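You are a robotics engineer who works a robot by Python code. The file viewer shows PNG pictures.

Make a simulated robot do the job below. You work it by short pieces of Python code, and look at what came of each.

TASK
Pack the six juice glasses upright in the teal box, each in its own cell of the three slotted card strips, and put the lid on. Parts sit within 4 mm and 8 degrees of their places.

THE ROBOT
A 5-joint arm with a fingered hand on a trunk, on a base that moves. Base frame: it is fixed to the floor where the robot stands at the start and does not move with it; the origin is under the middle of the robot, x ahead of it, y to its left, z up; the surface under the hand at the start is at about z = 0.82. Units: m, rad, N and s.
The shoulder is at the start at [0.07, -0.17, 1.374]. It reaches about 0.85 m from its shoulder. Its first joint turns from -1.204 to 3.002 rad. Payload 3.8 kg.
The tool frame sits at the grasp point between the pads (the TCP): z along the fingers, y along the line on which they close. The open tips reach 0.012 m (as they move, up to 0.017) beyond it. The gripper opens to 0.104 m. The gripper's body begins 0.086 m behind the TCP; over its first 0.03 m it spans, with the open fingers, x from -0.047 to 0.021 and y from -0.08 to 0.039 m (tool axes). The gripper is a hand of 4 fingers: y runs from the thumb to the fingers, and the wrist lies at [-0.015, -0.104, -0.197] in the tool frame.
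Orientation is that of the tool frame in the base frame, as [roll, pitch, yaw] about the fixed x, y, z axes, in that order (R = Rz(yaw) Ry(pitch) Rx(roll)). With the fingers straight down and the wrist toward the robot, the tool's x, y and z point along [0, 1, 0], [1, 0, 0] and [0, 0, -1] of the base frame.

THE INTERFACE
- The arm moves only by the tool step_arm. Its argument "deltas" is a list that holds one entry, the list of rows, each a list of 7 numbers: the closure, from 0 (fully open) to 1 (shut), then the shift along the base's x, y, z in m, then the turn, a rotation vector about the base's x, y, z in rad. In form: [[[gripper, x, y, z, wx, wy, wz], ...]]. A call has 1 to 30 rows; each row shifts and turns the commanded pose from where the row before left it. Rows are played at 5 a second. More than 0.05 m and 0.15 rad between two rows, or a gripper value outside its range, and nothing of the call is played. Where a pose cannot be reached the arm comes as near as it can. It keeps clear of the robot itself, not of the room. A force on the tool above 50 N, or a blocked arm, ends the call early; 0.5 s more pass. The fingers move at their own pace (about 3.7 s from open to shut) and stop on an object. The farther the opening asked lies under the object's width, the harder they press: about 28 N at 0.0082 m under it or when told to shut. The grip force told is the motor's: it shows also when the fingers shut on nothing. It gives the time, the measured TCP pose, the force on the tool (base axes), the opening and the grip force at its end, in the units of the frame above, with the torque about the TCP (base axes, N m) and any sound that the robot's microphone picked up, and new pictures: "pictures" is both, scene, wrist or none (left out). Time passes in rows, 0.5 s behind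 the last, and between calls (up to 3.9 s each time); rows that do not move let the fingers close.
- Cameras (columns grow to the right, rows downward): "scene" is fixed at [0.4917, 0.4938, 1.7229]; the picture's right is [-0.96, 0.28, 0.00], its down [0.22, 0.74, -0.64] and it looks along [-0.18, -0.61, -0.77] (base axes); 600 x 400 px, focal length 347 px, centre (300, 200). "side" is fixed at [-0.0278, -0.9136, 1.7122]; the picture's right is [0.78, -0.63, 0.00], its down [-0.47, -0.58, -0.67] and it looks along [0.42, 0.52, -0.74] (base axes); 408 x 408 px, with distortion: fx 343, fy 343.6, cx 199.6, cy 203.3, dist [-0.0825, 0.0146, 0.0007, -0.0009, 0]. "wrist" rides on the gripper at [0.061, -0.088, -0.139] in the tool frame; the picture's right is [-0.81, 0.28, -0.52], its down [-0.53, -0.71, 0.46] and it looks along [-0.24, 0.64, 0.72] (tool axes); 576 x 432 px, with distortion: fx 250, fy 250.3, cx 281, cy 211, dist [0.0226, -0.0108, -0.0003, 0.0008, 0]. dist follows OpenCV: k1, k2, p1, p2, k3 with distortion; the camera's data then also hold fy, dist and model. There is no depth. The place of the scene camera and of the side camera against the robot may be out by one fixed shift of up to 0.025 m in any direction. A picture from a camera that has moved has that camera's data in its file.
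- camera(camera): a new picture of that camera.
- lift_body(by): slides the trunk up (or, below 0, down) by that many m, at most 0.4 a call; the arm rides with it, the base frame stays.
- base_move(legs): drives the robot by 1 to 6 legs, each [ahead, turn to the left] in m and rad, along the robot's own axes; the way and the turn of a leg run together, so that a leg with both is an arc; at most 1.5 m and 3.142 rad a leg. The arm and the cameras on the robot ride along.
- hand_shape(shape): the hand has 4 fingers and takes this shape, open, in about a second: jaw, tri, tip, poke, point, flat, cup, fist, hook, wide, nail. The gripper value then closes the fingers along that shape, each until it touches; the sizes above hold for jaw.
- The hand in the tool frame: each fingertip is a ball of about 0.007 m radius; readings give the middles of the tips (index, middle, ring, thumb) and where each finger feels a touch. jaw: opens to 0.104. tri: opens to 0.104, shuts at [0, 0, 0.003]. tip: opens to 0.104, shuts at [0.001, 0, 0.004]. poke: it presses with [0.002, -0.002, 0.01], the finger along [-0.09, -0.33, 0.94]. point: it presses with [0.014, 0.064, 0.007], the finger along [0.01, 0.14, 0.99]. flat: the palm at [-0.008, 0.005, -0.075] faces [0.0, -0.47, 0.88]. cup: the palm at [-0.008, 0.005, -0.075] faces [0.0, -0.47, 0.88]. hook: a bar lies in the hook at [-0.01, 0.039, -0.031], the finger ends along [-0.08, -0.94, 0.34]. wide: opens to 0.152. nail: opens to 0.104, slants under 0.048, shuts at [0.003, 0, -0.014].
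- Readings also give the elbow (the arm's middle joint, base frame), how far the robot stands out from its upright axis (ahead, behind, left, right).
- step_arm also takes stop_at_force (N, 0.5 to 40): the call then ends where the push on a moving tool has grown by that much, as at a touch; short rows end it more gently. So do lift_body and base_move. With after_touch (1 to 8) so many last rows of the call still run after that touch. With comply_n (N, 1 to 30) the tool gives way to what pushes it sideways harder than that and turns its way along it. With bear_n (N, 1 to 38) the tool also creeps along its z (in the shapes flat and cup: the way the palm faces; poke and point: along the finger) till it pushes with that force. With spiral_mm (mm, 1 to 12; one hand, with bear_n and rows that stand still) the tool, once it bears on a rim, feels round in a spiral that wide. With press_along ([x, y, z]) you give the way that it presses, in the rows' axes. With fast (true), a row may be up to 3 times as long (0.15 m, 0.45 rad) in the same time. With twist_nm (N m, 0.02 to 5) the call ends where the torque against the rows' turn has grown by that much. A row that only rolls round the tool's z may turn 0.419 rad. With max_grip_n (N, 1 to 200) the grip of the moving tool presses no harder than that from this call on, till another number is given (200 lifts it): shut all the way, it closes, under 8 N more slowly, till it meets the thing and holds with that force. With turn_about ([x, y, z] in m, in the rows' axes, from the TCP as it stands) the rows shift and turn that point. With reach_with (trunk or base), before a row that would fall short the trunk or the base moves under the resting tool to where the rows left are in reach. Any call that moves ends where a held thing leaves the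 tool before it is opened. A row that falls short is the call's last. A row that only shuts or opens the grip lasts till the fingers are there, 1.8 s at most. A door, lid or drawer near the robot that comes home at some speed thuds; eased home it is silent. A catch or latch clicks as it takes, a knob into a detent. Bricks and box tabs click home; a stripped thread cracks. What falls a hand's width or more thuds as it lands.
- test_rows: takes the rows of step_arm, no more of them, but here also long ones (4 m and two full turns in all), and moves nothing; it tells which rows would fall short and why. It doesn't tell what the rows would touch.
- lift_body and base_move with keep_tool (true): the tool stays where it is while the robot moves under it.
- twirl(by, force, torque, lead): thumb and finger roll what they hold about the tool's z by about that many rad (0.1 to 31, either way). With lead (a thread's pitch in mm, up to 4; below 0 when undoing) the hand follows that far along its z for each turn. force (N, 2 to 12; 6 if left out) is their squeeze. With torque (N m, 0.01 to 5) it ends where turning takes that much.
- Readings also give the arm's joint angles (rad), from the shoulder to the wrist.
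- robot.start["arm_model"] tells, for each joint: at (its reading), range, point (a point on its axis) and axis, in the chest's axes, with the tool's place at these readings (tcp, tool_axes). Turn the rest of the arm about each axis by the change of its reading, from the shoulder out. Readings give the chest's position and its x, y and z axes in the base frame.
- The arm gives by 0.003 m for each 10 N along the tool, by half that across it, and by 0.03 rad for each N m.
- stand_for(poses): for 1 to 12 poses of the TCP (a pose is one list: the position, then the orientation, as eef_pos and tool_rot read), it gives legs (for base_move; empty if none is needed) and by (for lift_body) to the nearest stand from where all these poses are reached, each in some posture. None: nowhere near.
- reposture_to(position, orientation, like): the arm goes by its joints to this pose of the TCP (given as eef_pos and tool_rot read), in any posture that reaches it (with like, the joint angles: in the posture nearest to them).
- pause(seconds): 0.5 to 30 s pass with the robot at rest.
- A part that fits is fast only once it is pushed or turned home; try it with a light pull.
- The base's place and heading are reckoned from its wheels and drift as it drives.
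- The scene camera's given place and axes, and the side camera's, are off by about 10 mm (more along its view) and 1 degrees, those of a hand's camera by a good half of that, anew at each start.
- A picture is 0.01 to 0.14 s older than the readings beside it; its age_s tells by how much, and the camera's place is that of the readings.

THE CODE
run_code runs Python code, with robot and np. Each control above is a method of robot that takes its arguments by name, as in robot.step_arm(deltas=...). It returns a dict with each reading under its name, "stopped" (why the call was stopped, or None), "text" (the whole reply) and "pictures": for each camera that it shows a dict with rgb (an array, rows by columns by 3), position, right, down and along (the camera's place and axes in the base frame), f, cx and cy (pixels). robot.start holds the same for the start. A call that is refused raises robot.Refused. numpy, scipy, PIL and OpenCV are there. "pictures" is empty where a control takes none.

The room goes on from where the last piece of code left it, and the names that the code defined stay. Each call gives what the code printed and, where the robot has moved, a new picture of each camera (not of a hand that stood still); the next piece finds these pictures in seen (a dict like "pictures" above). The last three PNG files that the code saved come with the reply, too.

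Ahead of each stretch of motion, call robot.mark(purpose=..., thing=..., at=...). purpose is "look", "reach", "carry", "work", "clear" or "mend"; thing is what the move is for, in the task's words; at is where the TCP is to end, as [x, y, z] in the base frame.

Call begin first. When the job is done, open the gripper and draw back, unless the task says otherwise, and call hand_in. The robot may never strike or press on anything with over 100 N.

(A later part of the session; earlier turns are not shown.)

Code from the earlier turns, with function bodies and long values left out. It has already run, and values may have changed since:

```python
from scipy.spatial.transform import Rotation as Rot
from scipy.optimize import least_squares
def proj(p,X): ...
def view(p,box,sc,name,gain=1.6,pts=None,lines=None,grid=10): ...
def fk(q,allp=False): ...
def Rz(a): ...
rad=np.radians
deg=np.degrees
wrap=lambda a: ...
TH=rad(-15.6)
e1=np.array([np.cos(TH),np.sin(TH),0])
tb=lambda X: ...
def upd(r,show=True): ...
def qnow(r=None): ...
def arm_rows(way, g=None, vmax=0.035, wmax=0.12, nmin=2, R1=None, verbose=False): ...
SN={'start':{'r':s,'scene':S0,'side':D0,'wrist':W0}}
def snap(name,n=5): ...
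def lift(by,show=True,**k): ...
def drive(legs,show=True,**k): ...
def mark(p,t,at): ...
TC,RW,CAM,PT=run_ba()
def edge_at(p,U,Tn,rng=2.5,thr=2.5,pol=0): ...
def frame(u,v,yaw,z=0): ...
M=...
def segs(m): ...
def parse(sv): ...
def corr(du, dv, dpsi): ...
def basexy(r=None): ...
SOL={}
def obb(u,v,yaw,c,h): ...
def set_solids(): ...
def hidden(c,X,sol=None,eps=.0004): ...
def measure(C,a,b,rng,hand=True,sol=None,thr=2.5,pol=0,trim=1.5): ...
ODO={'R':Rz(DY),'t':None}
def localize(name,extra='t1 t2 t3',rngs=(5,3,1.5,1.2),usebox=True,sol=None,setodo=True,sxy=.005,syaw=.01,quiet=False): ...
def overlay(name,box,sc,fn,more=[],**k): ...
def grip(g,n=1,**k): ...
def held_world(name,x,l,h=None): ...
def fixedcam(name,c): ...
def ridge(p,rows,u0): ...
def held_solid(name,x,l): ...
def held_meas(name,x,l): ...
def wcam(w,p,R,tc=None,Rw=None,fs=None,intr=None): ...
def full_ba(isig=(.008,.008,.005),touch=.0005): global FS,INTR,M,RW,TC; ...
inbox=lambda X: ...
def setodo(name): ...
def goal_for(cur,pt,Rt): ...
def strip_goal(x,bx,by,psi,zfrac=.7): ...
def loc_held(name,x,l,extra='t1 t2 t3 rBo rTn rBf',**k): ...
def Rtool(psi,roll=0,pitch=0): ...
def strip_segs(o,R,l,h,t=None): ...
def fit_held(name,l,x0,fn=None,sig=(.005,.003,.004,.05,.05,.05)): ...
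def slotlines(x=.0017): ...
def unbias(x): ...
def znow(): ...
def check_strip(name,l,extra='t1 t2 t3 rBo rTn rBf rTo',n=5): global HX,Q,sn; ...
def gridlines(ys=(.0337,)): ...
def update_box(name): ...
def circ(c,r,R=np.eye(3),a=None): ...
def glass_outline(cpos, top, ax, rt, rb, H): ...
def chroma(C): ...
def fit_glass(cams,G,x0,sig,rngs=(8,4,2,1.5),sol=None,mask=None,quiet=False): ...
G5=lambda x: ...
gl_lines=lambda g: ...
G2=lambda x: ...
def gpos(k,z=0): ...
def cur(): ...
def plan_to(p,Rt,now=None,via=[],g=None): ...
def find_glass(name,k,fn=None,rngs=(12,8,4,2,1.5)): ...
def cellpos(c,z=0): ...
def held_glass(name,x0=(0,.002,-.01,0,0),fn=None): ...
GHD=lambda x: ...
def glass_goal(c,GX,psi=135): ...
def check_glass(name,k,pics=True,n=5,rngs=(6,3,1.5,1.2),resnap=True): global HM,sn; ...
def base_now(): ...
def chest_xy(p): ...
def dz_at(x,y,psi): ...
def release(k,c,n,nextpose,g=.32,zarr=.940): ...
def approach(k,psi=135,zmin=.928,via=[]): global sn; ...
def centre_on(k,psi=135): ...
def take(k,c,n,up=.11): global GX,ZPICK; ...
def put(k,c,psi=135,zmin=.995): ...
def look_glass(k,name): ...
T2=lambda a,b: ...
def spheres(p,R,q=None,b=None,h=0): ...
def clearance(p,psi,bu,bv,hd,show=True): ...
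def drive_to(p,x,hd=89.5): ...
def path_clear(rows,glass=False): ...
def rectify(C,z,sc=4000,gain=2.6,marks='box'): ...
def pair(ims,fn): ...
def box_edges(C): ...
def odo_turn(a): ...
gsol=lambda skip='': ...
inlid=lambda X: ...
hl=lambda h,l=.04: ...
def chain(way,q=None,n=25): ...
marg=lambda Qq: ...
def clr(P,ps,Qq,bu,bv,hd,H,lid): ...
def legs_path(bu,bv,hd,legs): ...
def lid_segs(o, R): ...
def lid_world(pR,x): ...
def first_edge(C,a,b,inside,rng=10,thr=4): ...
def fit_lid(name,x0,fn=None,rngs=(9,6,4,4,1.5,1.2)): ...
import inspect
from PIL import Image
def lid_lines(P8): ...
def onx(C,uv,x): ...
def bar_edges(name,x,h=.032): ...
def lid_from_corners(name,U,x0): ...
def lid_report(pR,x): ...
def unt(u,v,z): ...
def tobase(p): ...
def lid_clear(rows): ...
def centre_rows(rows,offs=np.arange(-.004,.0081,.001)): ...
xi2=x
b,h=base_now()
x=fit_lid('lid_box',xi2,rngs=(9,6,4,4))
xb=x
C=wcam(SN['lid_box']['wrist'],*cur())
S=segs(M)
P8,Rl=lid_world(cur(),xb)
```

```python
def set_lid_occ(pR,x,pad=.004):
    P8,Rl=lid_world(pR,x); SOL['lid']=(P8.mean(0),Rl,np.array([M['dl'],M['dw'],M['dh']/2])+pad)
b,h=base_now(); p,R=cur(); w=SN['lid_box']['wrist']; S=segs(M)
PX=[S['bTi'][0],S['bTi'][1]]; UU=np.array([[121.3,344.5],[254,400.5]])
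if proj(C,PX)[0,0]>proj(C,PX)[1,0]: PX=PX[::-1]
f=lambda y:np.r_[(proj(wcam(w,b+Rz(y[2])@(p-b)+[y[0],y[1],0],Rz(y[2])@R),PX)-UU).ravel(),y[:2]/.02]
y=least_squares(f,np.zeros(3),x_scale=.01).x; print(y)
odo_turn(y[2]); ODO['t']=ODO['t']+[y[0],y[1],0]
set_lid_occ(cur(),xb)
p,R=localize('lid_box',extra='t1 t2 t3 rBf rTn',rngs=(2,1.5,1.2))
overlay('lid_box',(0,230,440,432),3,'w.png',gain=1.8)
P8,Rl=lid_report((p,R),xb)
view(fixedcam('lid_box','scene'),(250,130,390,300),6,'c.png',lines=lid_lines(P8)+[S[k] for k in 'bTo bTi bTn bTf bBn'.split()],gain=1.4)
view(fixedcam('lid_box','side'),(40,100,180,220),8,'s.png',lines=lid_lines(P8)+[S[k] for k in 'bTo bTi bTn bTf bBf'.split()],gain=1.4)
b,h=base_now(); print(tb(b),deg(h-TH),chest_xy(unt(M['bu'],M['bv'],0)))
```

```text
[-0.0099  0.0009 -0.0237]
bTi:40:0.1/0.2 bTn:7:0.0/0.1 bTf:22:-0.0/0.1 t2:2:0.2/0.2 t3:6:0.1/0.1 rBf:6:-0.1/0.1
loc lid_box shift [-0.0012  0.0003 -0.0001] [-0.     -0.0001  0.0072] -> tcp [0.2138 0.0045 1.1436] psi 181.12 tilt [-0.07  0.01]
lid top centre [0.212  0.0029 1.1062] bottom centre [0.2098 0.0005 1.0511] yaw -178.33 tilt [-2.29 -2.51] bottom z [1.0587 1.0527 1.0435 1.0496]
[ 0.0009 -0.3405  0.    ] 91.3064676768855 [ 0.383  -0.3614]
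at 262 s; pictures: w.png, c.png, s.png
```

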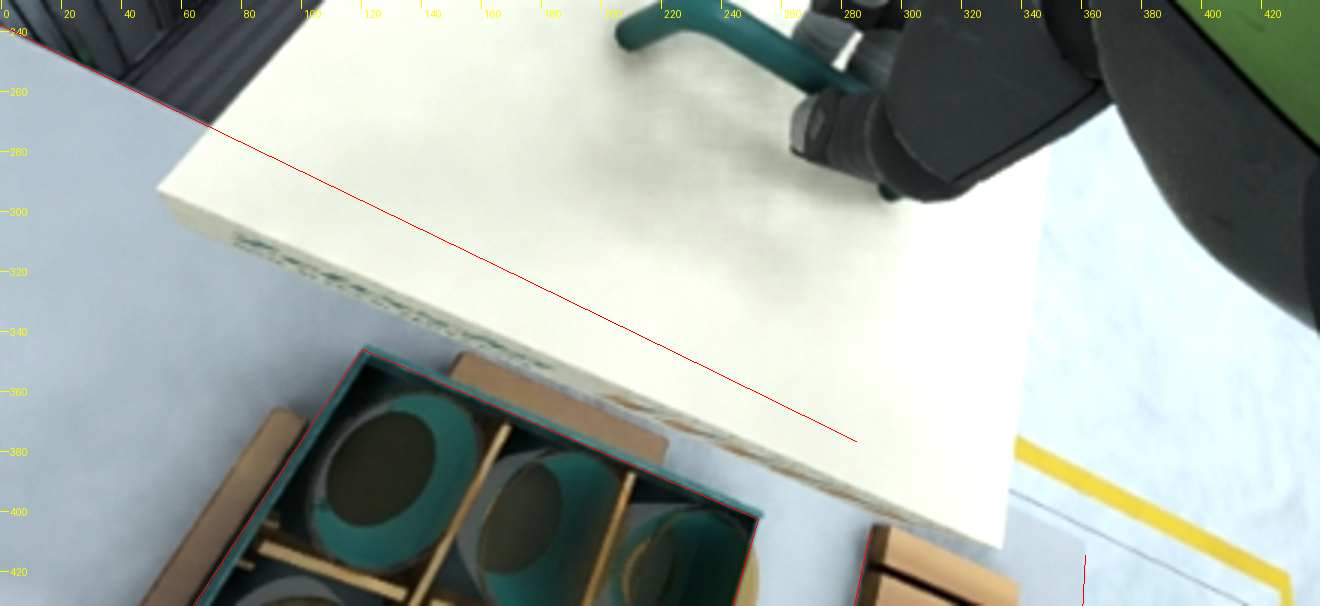

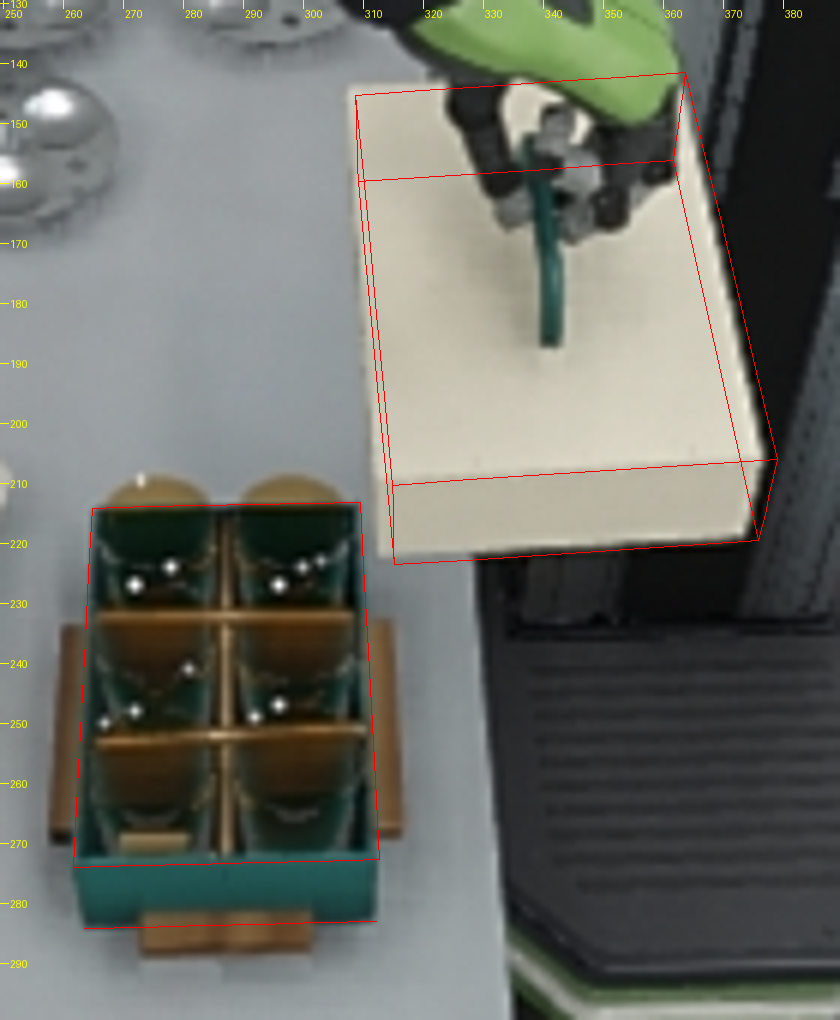

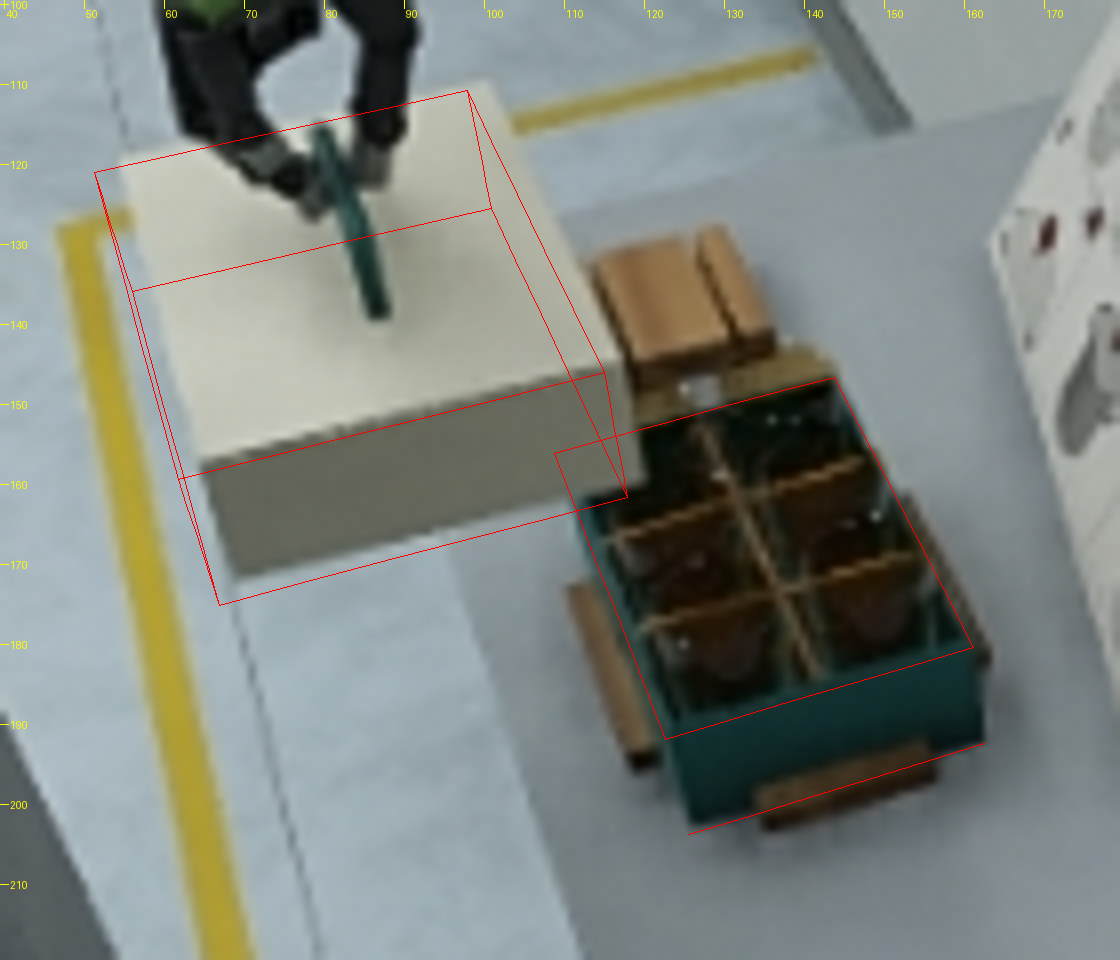

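```python
C=CAM['lid_box']; S=segs(M); L=[S[k] for k in 'bTi bTn bTf bIi bIn bIf rBf rTn rTi rTf t1 t2 t3'.split()]
view(C,(85,330,175,400),12,'a.png',lines=L,gain=2.6,grid=10)
view(C,(215,375,375,432),8,'b.png',lines=L,gain=2.2,grid=10)
view(C,(85,330,175,400),12,'c.png',gain=2.6,grid=10)
```

```text
at 262 s; pictures: a.png, b.png, c.png
```

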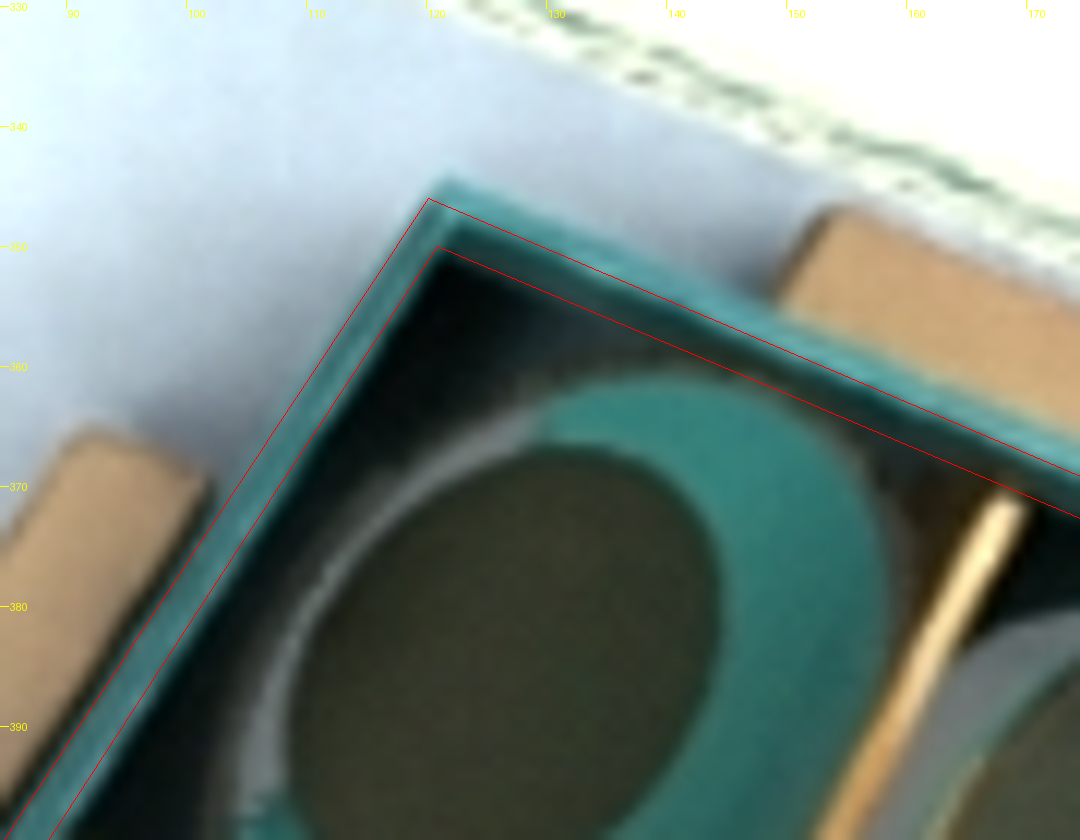

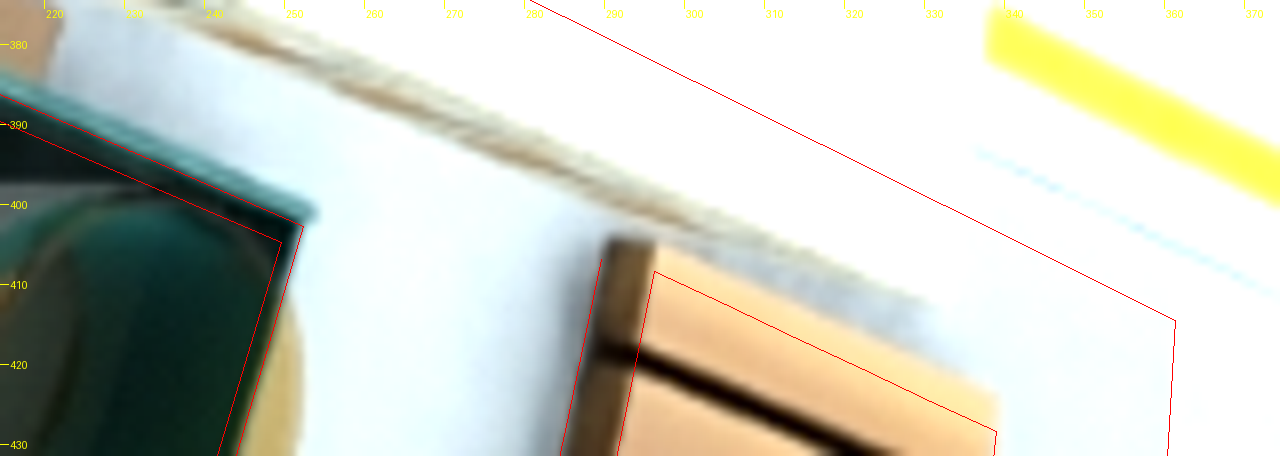

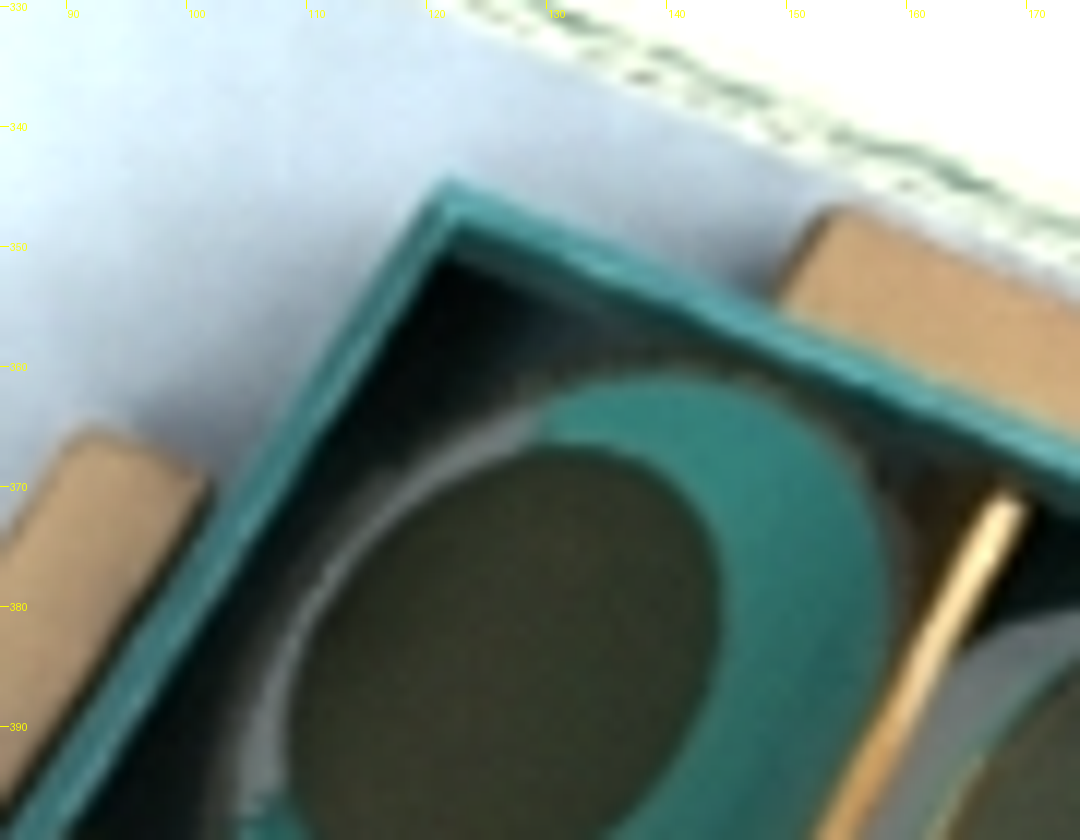

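```python
ODO['t']=ODO['t']+.0032*e1
set_lid_occ(cur(),xb)
p,R=localize('lid_box',extra='bIi bIf bTn t1 t2 t3 rBf rTn rTi',rngs=(2,1.5,1.2),usebox=False)
C=CAM['lid_box']; view(C,(0,230,440,432),3,'w.png',lines=L,gain=1.8,grid=20)
P8,Rl=lid_report((p,R),xb)
b,h=base_now(); print(tb(b),deg(h-TH),chest_xy(unt(M['bu'],M['bv'],0)))
def lid_goal(x,z=1.1):
    # tool pose that puts the lid level and centred over the box
    Rlid=Rtool(180+deg(M['by'])); Rt=Rlid@Rot.from_rotvec(x[3:]).as_matrix().T
    pt=unt(M['bu'],M['bv'],z)-(Rt@x[:3])*[1,1,0]; return pt,Rt
pt,Rt=lid_goal(xb); way,tilt,ze,rows=plan_to(pt,Rt,now=(p,R)); print(way,deg(tilt),ze)
rows,P,Q=arm_rows(way,R1=tilt,vmax=.02,wmax=.07,verbose=True); print(lid_clear(rows)); path_clear(rows)
rows2,n=centre_rows(rows)
# clearance of the arm at the end of the descent
rr=rows+[[1,0,0,-.02,0,0,0]]*int(round((ze-.925)/.02)); path_clear(rr)
```

```text
bIi:40:-0.1/0.2 bIf:22:-0.0/0.0 bTn:8:0.2/0.3 t1:10:0.1/0.1 t2:4:0.0/0.1 t3:6:-0.1/0.1 rBf:6:-0.1/0.1 rTi:11:0.1/0.0
loc lid_box shift [-0.0003  0.0004  0.0003] [-0.0002  0.0001 -0.0108] -> tcp [0.2167 0.0049 1.1441] psi 180.5 tilt [-0.08  0.  ]
lid top centre [0.2149 0.0034 1.1067] bottom centre [0.2126 0.0009 1.0516] yaw -178.95 tilt [-2.32 -2.49] bottom z [1.0592 1.0531 1.0439 1.05  ]
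[ 0.0001 -0.3378  0.    ] 90.68602543279253 [ 0.3842 -0.358 ]
rows 7 end [ 0.3857 -0.3626 -0.3808] [-1.0499  2.1471  1.6535  0.6611  0.7444] z range 1.0905 1.1436 1.0906
[(np.float64(0.38566687994510807), np.float64(-0.36261464865855597), np.float64(88.95197074069675))] [ 2.3524 -2.5448 -0.    ] 1.0906598916955867
rows 11 end [ 0.3857 -0.3626 -0.3808] [-1.0499  2.1471  1.6535  0.6611  0.7444] z range 1.0905 1.1436 1.0906
[0.1371 0.3925 0.9956]
path clearance {'sign': 0.211, 'pot': 0.761, 'wall': 0.294}
ok offsets [-0.003 -0.002 -0.001  0.     0.001  0.002  0.003]
path clearance {'sign': 0.13, 'pot': 0.721, 'wall': 0.294}
at 262 s; pictures: scene, wrist, side, w.png
```

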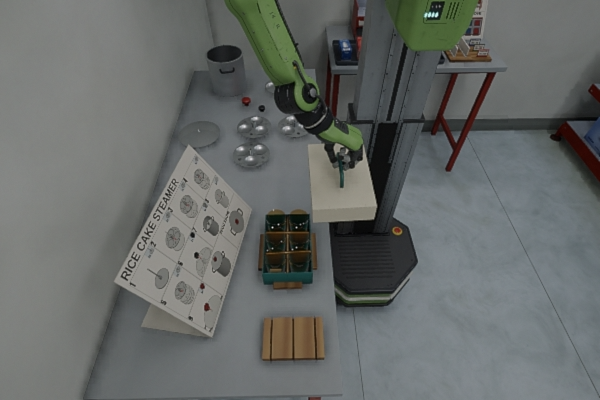

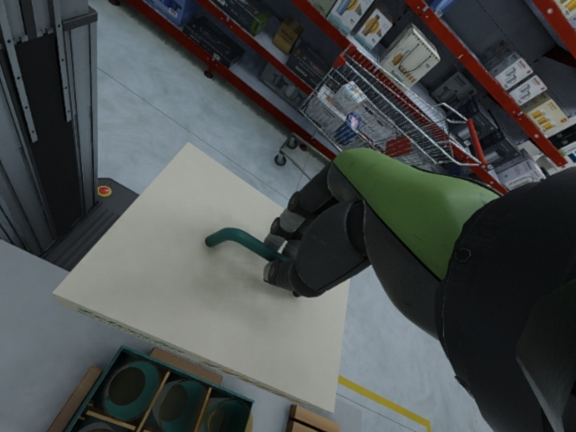

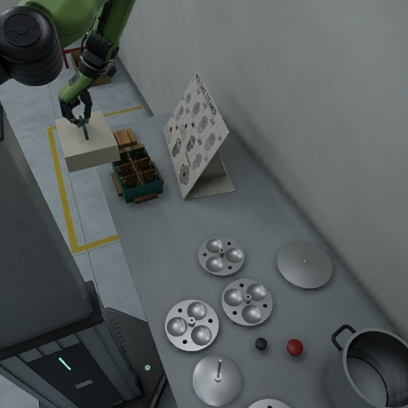

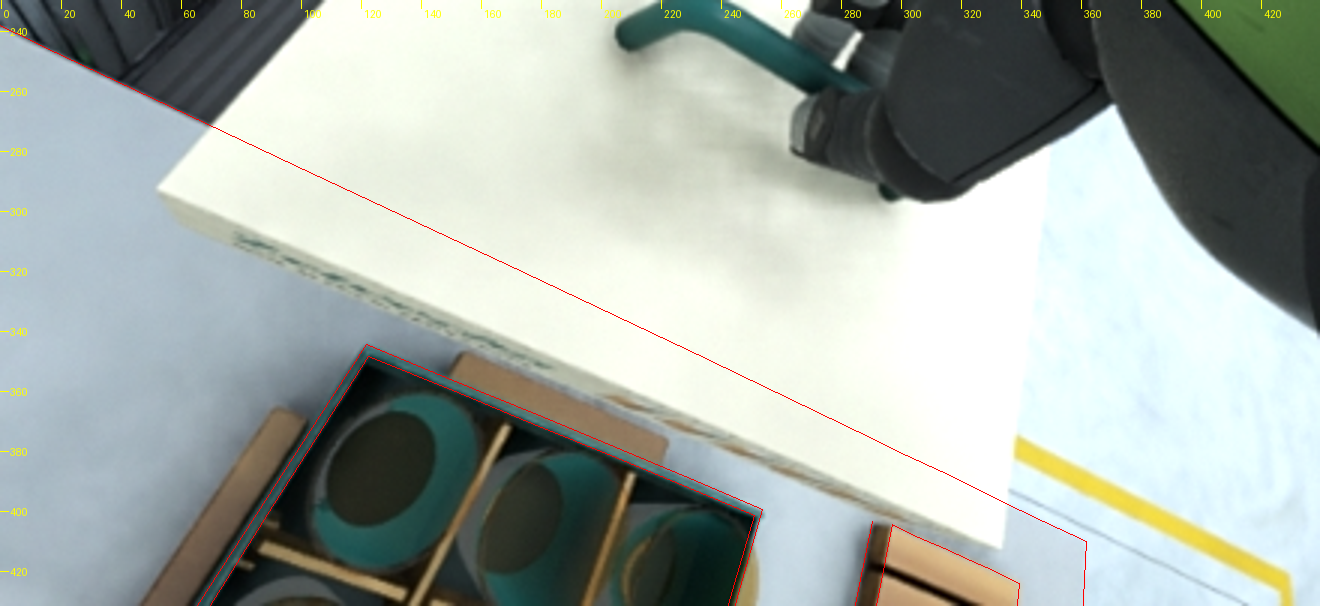

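```python
mark('carry','lid',tobase(unt(M['bu'],M['bv'],.952)))
r=upd(robot.step_arm(deltas=[rows2]),True); pf,Rf=fk(qnow()); print(pf-P)
snap('lid_over',4); x=fit_lid('lid_over',xb,rngs=(6,4,4)); xo=x
lid_report(cur(),x); set_lid_occ(cur(),x,.002)
C=wcam(SN['lid_over']['wrist'],*cur()); L=[S[k] for k in 'bTo bTn bTf bIo rBf rTn rTi rTf rTo t1 t2 t3'.split()]
view(C,(0,130,440,432),3,'w.png',lines=L,gain=1.5,grid=20)
```

```text
{'stopped': None, 'clock': 264.4, 'eef_pos': [0.3625, -0.0557, 1.091], 'tool_rot': [-3.101, 0.043, -1.852], 'force': [-1.0, -0.3, -1.6], 'wrist_torque': [-0.05, 0.02, -0.02], 'opening': 0.0047, 'finger_force': 6.2, 'fingertips': [[0.0084, 0.0081, 0.004], [-0.0091, 0.0089, 0.0033], [-0.0253, -0.0039, -0.0656], [-0.0006, -0.0129, 0.0033]], 'touch': [[0.0084, 0.0026, 0.0024], [-0.0093, 0.0037, 0.0042], None, [0.0002, -0.007, 0.003]], 'joint angles': [-1.051, 2.15, 0.0, 1.655, 0.0, 0.663, 0.744], "joints allow a turn about the tool's z of": [0.0, -0.175], 'robot x, y, heading': [-0.0876, -0.3344, 1.302], 'chest position': [-0.0886, -0.3315, 1.4721]}
[-0.0008  0.0008  0.0001]
T+y:22:-0.0/0.1 T-y:40:-0.0/0.2 T+x:40:0.1/0.2 T-x:29:0.0/0.1
lid in tool [0.0017 0.002  0.0375] [-2.72  2.77 -0.57] bar [0.0002 0.0006 0.0075]
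lid top centre [0.354  0.0469 1.0534] bottom centre [0.3536 0.0466 0.9982] yaw -179.61 tilt [-0.38 -0.32] bottom z [0.9993 0.9983 0.9972 0.9981]
at 264 s; pictures: scene, wrist, side, w.png
```

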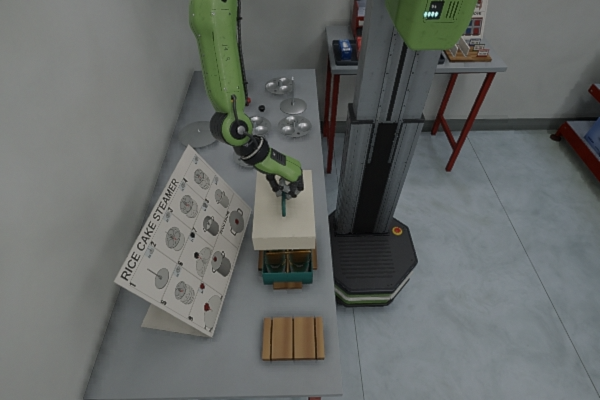

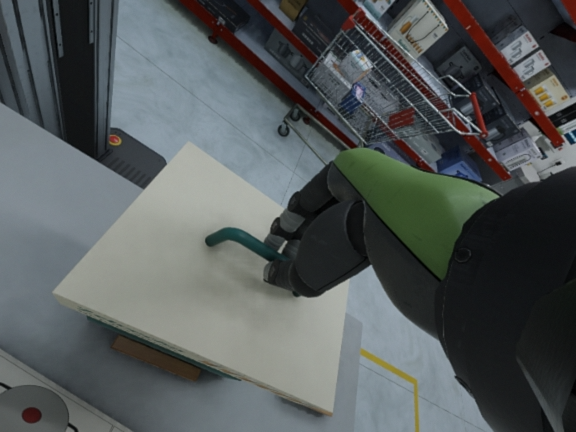

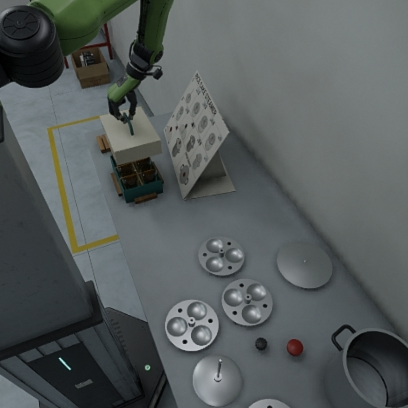

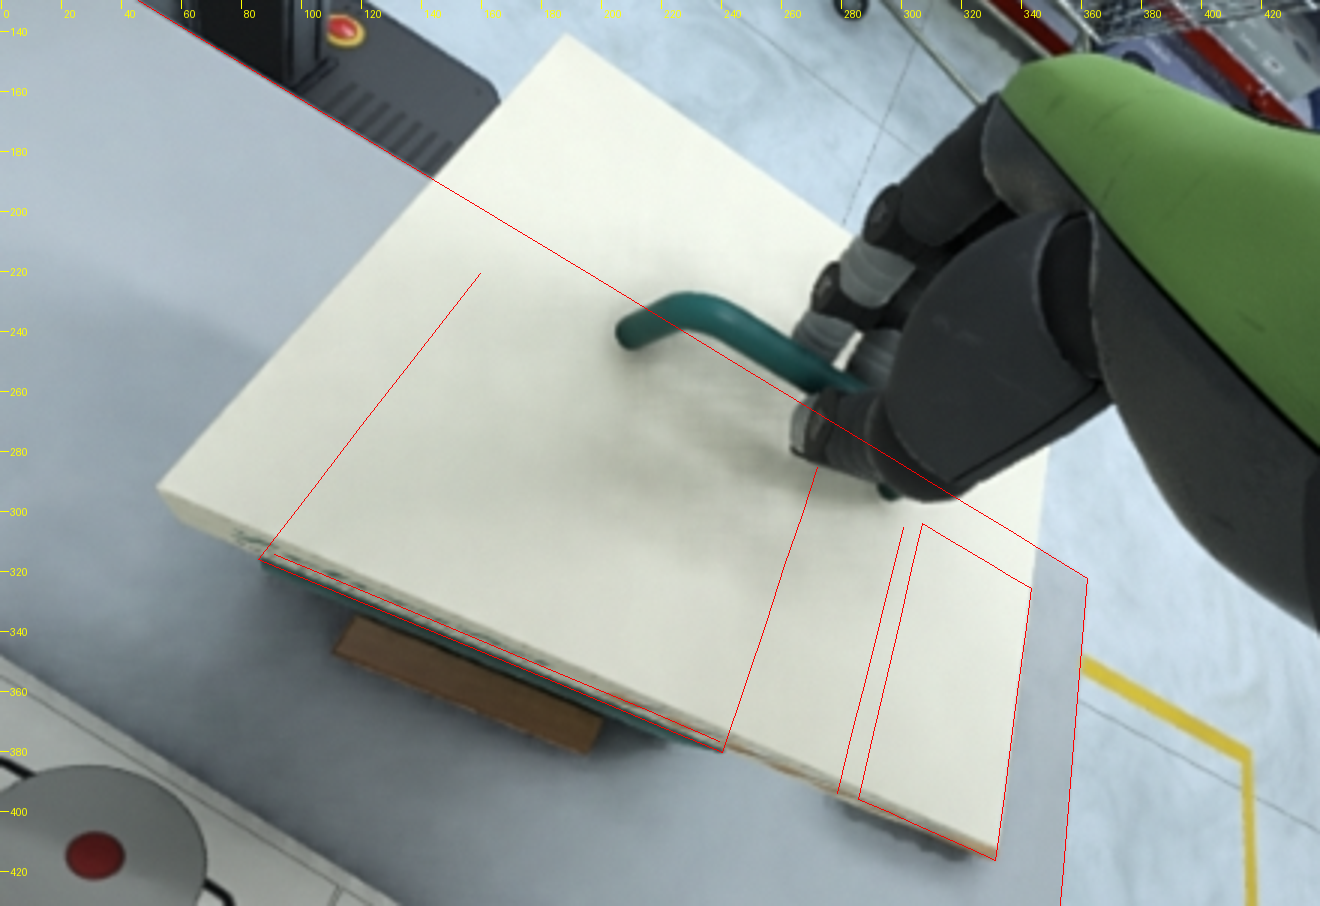

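```python
p,R=localize('lid_over',extra='bBo t1 t2 t3 rTo',rngs=(2,1.5,1.2),usebox=False)
P8,Rl=lid_report((p,R),xo); print('bottom corners in box',np.array([inbox(q) for q in P8[:4]]))
C=CAM['lid_over']; L=[S[k] for k in 'bTo bBo bVfo bVno rBf rTn rTo rBo t1 t2 t3'.split()]
view(C,(60,295,140,360),12,'a.png',lines=L,gain=2.2,grid=10)
view(C,(185,355,365,432),7,'b.png',lines=L,gain=2.2,grid=10)
a=Image.open('a.png');b_=Image.open('b.png'); W=Image.new('RGB',(max(a.width,b_.width),a.height+b_.height)); W.paste(a,(0,0)); W.paste(b_,(0,a.height)); W.save('a.png')
view(fixedcam('lid_over','scene'),(235,160,335,300),8,'c.png',lines=lid_lines(P8)+[S[k] for k in 'bTn bBn bVno bVni'.split()],gain=1.4)
view(fixedcam('lid_over','side'),(85,100,185,215),9,'s.png',lines=lid_lines(P8)+[S[k] for k in 'bTf bBf bVfo bVfi bBi'.split()],gain=1.4)
```

```text
bBo:9:-0.0/0.4 t1:9:0.1/0.1 t2:20:0.0/0.1 t3:17:0.0/0.0 rTo:6:0.1/0.3
loc lid_over shift [ 0.0002  0.     -0.0002] [-0.0003 -0.0001 -0.0001] -> tcp [0.3543 0.0474 1.0909] psi 179.82 tilt [2.34 2.37]
lid top centre [0.3537 0.0473 1.0533] bottom centre [0.3534 0.0469 0.9981] yaw -179.61 tilt [-0.37 -0.4 ] bottom z [0.9993 0.9984 0.9969 0.9978]
bottom corners in box [[-0.0737 -0.1116  0.1832]
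 [ 0.0739 -0.1112  0.1823]
 [ 0.0734  0.1041  0.1808]
 [-0.0742  0.1037  0.1818]]
at 264 s; pictures: a.png, c.png, s.png
```

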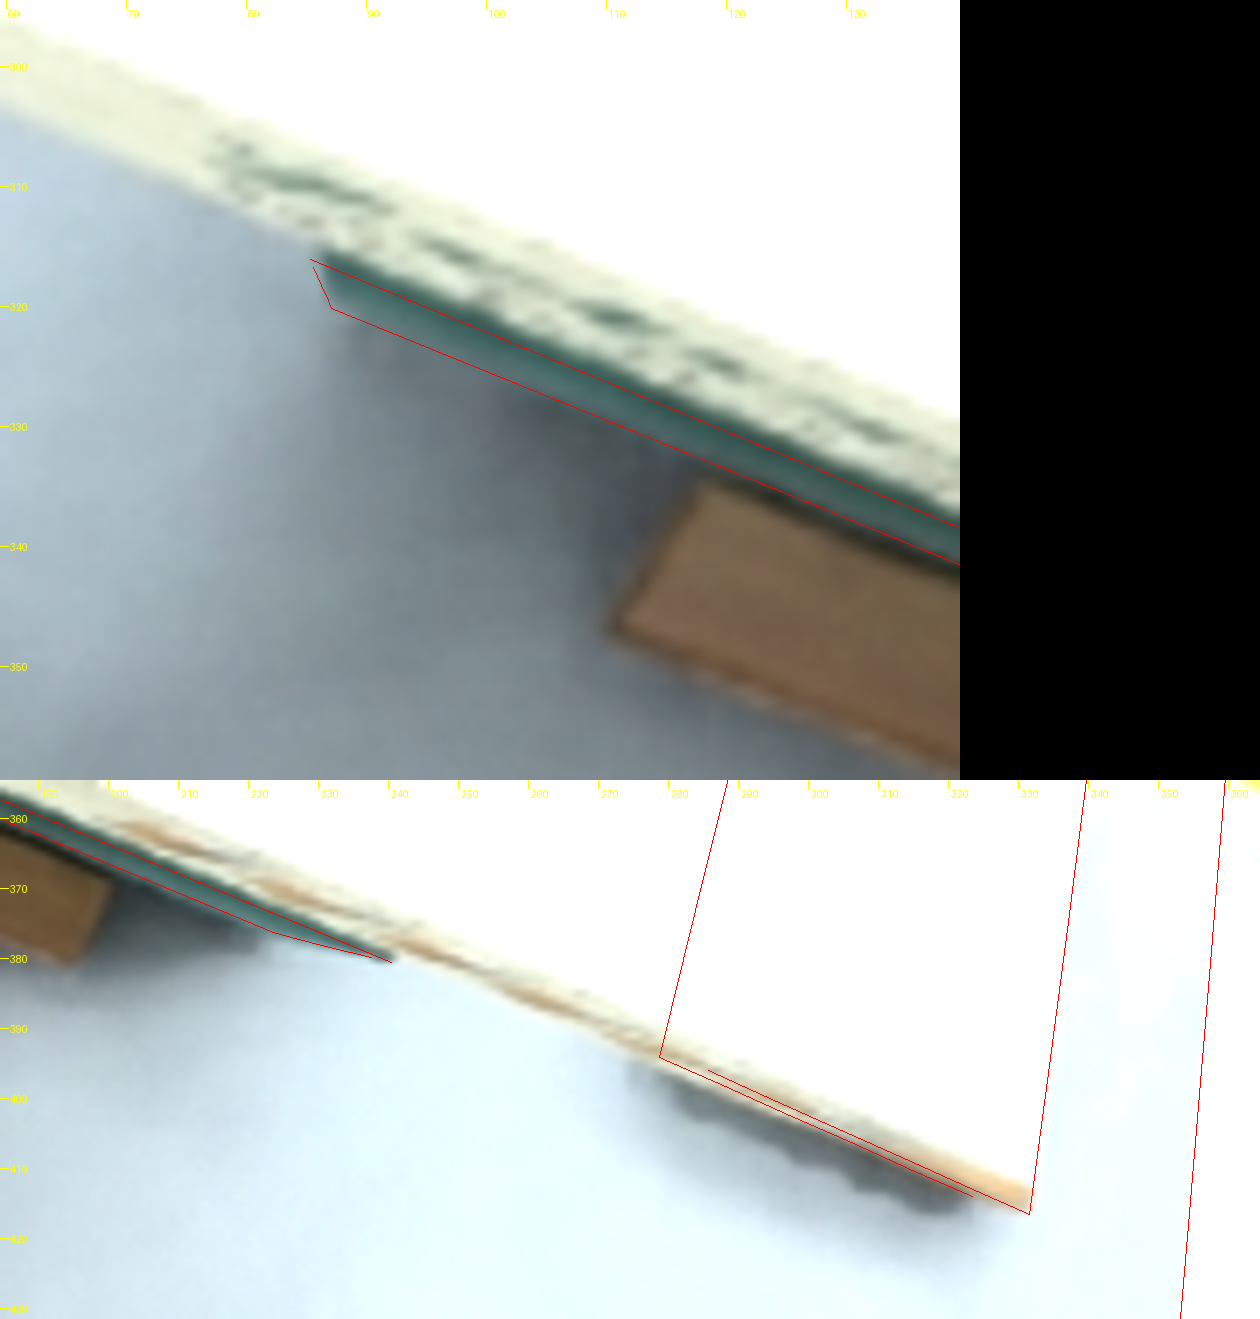

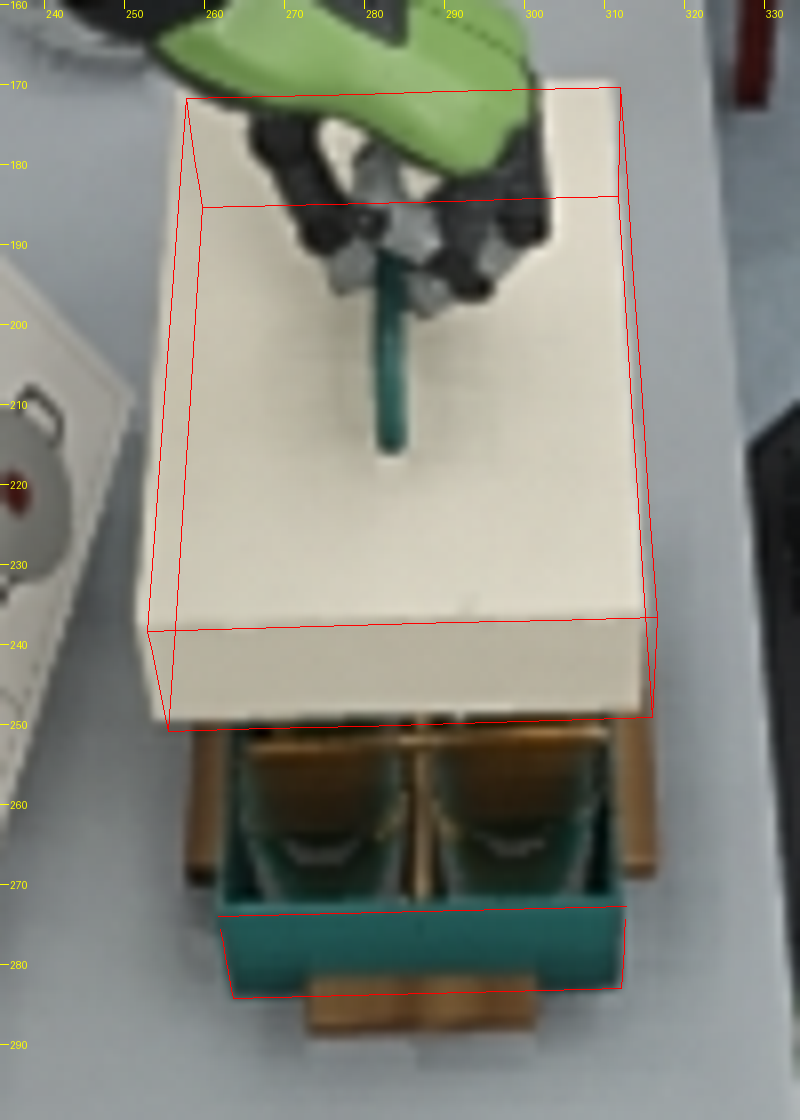

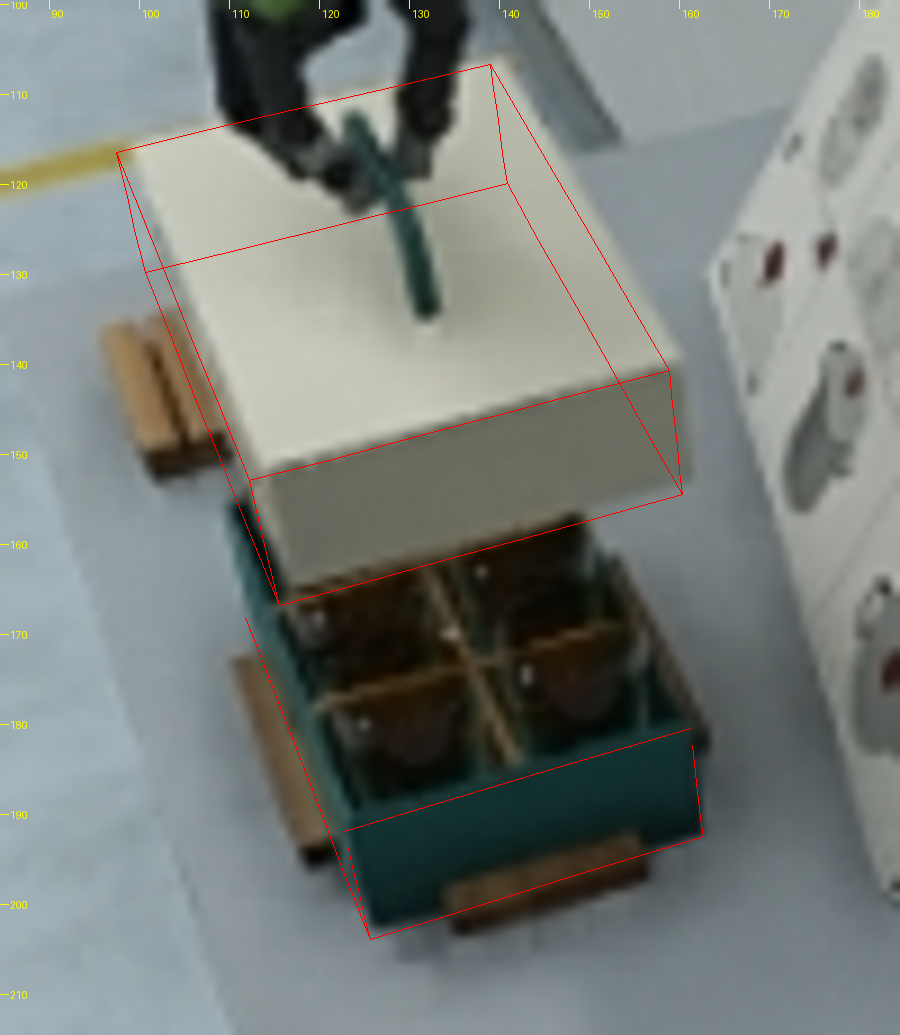

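```python
r=lift(-.077)
snap('lid_low',6); x=fit_lid('lid_low',xo,rngs=(6,4,4)); xl=x
set_lid_occ(cur(),x,.002)
p,R=localize('lid_low',extra='bBo t1 t2 t3 rTo rTn rTi',rngs=(3,2,1.5,1.2),usebox=False)
P8,Rl=lid_report((p,R),xl); print('bottom corners in box',np.array([inbox(q) for q in P8[:4]]))
C=CAM['lid_low']; L=[S[k] for k in 'bBo bVfo bVno rBf rTn rTo rTi t1 t2 t3'.split()]
view(C,(0,130,440,432),3,'w.png',lines=L,gain=1.6,grid=20)
view(fixedcam('lid_low','scene'),(240,185,330,295),10,'c.png',lines=lid_lines(P8)+[S[k] for k in 'bTn bBn bVno bVni'.split()],gain=1.4)
view(fixedcam('lid_low','side'),(90,115,180,215),11,'s.png',lines=lid_lines(P8)+[S[k] for k in 'bTf bBf bVfo bVfi bBi'.split()],gain=1.4)
```

```text
{'stopped': None, 'clock': 265.8, 'eef_pos': [0.3631, -0.0536, 1.0143], 'tool_rot': [-3.101, 0.044, -1.851], 'force': [-0.5, -0.3, -1.0], 'wrist_torque': [0.02, 0.0, 0.04], 'opening': 0.0045, 'finger_force': 5.9, 'fingertips': [[0.0084, 0.0081, 0.004], [-0.0091, 0.0089, 0.0033], [-0.0253, -0.0039, -0.0656], [-0.0004, -0.0126, 0.0028]], 'touch': [[0.0087, 0.0028, 0.0028], [-0.0088, 0.0029, 0.0036], None, [0.0007, -0.0076, 0.0028]], 'joint angles': [-1.049, 2.15, 0.0, 1.655, 0.0, 0.665, 0.745], 'robot x, y, heading': [-0.0876, -0.3344, 1.302], 'chest position': [-0.0895, -0.3314, 1.395]}
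T+y:22:-0.0/0.1 T-y:40:-0.0/0.2 T+x:40:0.0/0.2 T-x:28:-0.0/0.1
lid in tool [0.0015 0.002  0.0374] [-3.15  3.   -1.99] bar [-0.0001  0.0004  0.0075]
bBo:3:0.3/0.0 t1:21:0.0/0.1 t2:18:-0.1/0.1 t3:16:0.0/0.1 rTo:20:-0.0/0.2 rTn:39:0.0/0.2 rTi:14:-0.0/0.1
loc lid_low shift [ 0.0001 -0.0012 -0.0007] [-0.0004 -0.     -0.0011] -> tcp [0.3542 0.0476 1.014 ] psi 179.73 tilt [2.36 2.46]
lid top centre [0.3537 0.0478 0.9765] bottom centre [0.3529 0.0472 0.9213] yaw -178.28 tilt [-0.75 -0.57] bottom z [0.9233 0.9214 0.9193 0.9213]
bottom corners in box [[-0.0716 -0.1129  0.1073]
 [ 0.076  -0.1091  0.1053]
 [ 0.0704  0.1061  0.1032]
 [-0.0771  0.1023  0.1052]]
at 266 s; pictures: scene, wrist, side, w.png, c.png, s.png
```

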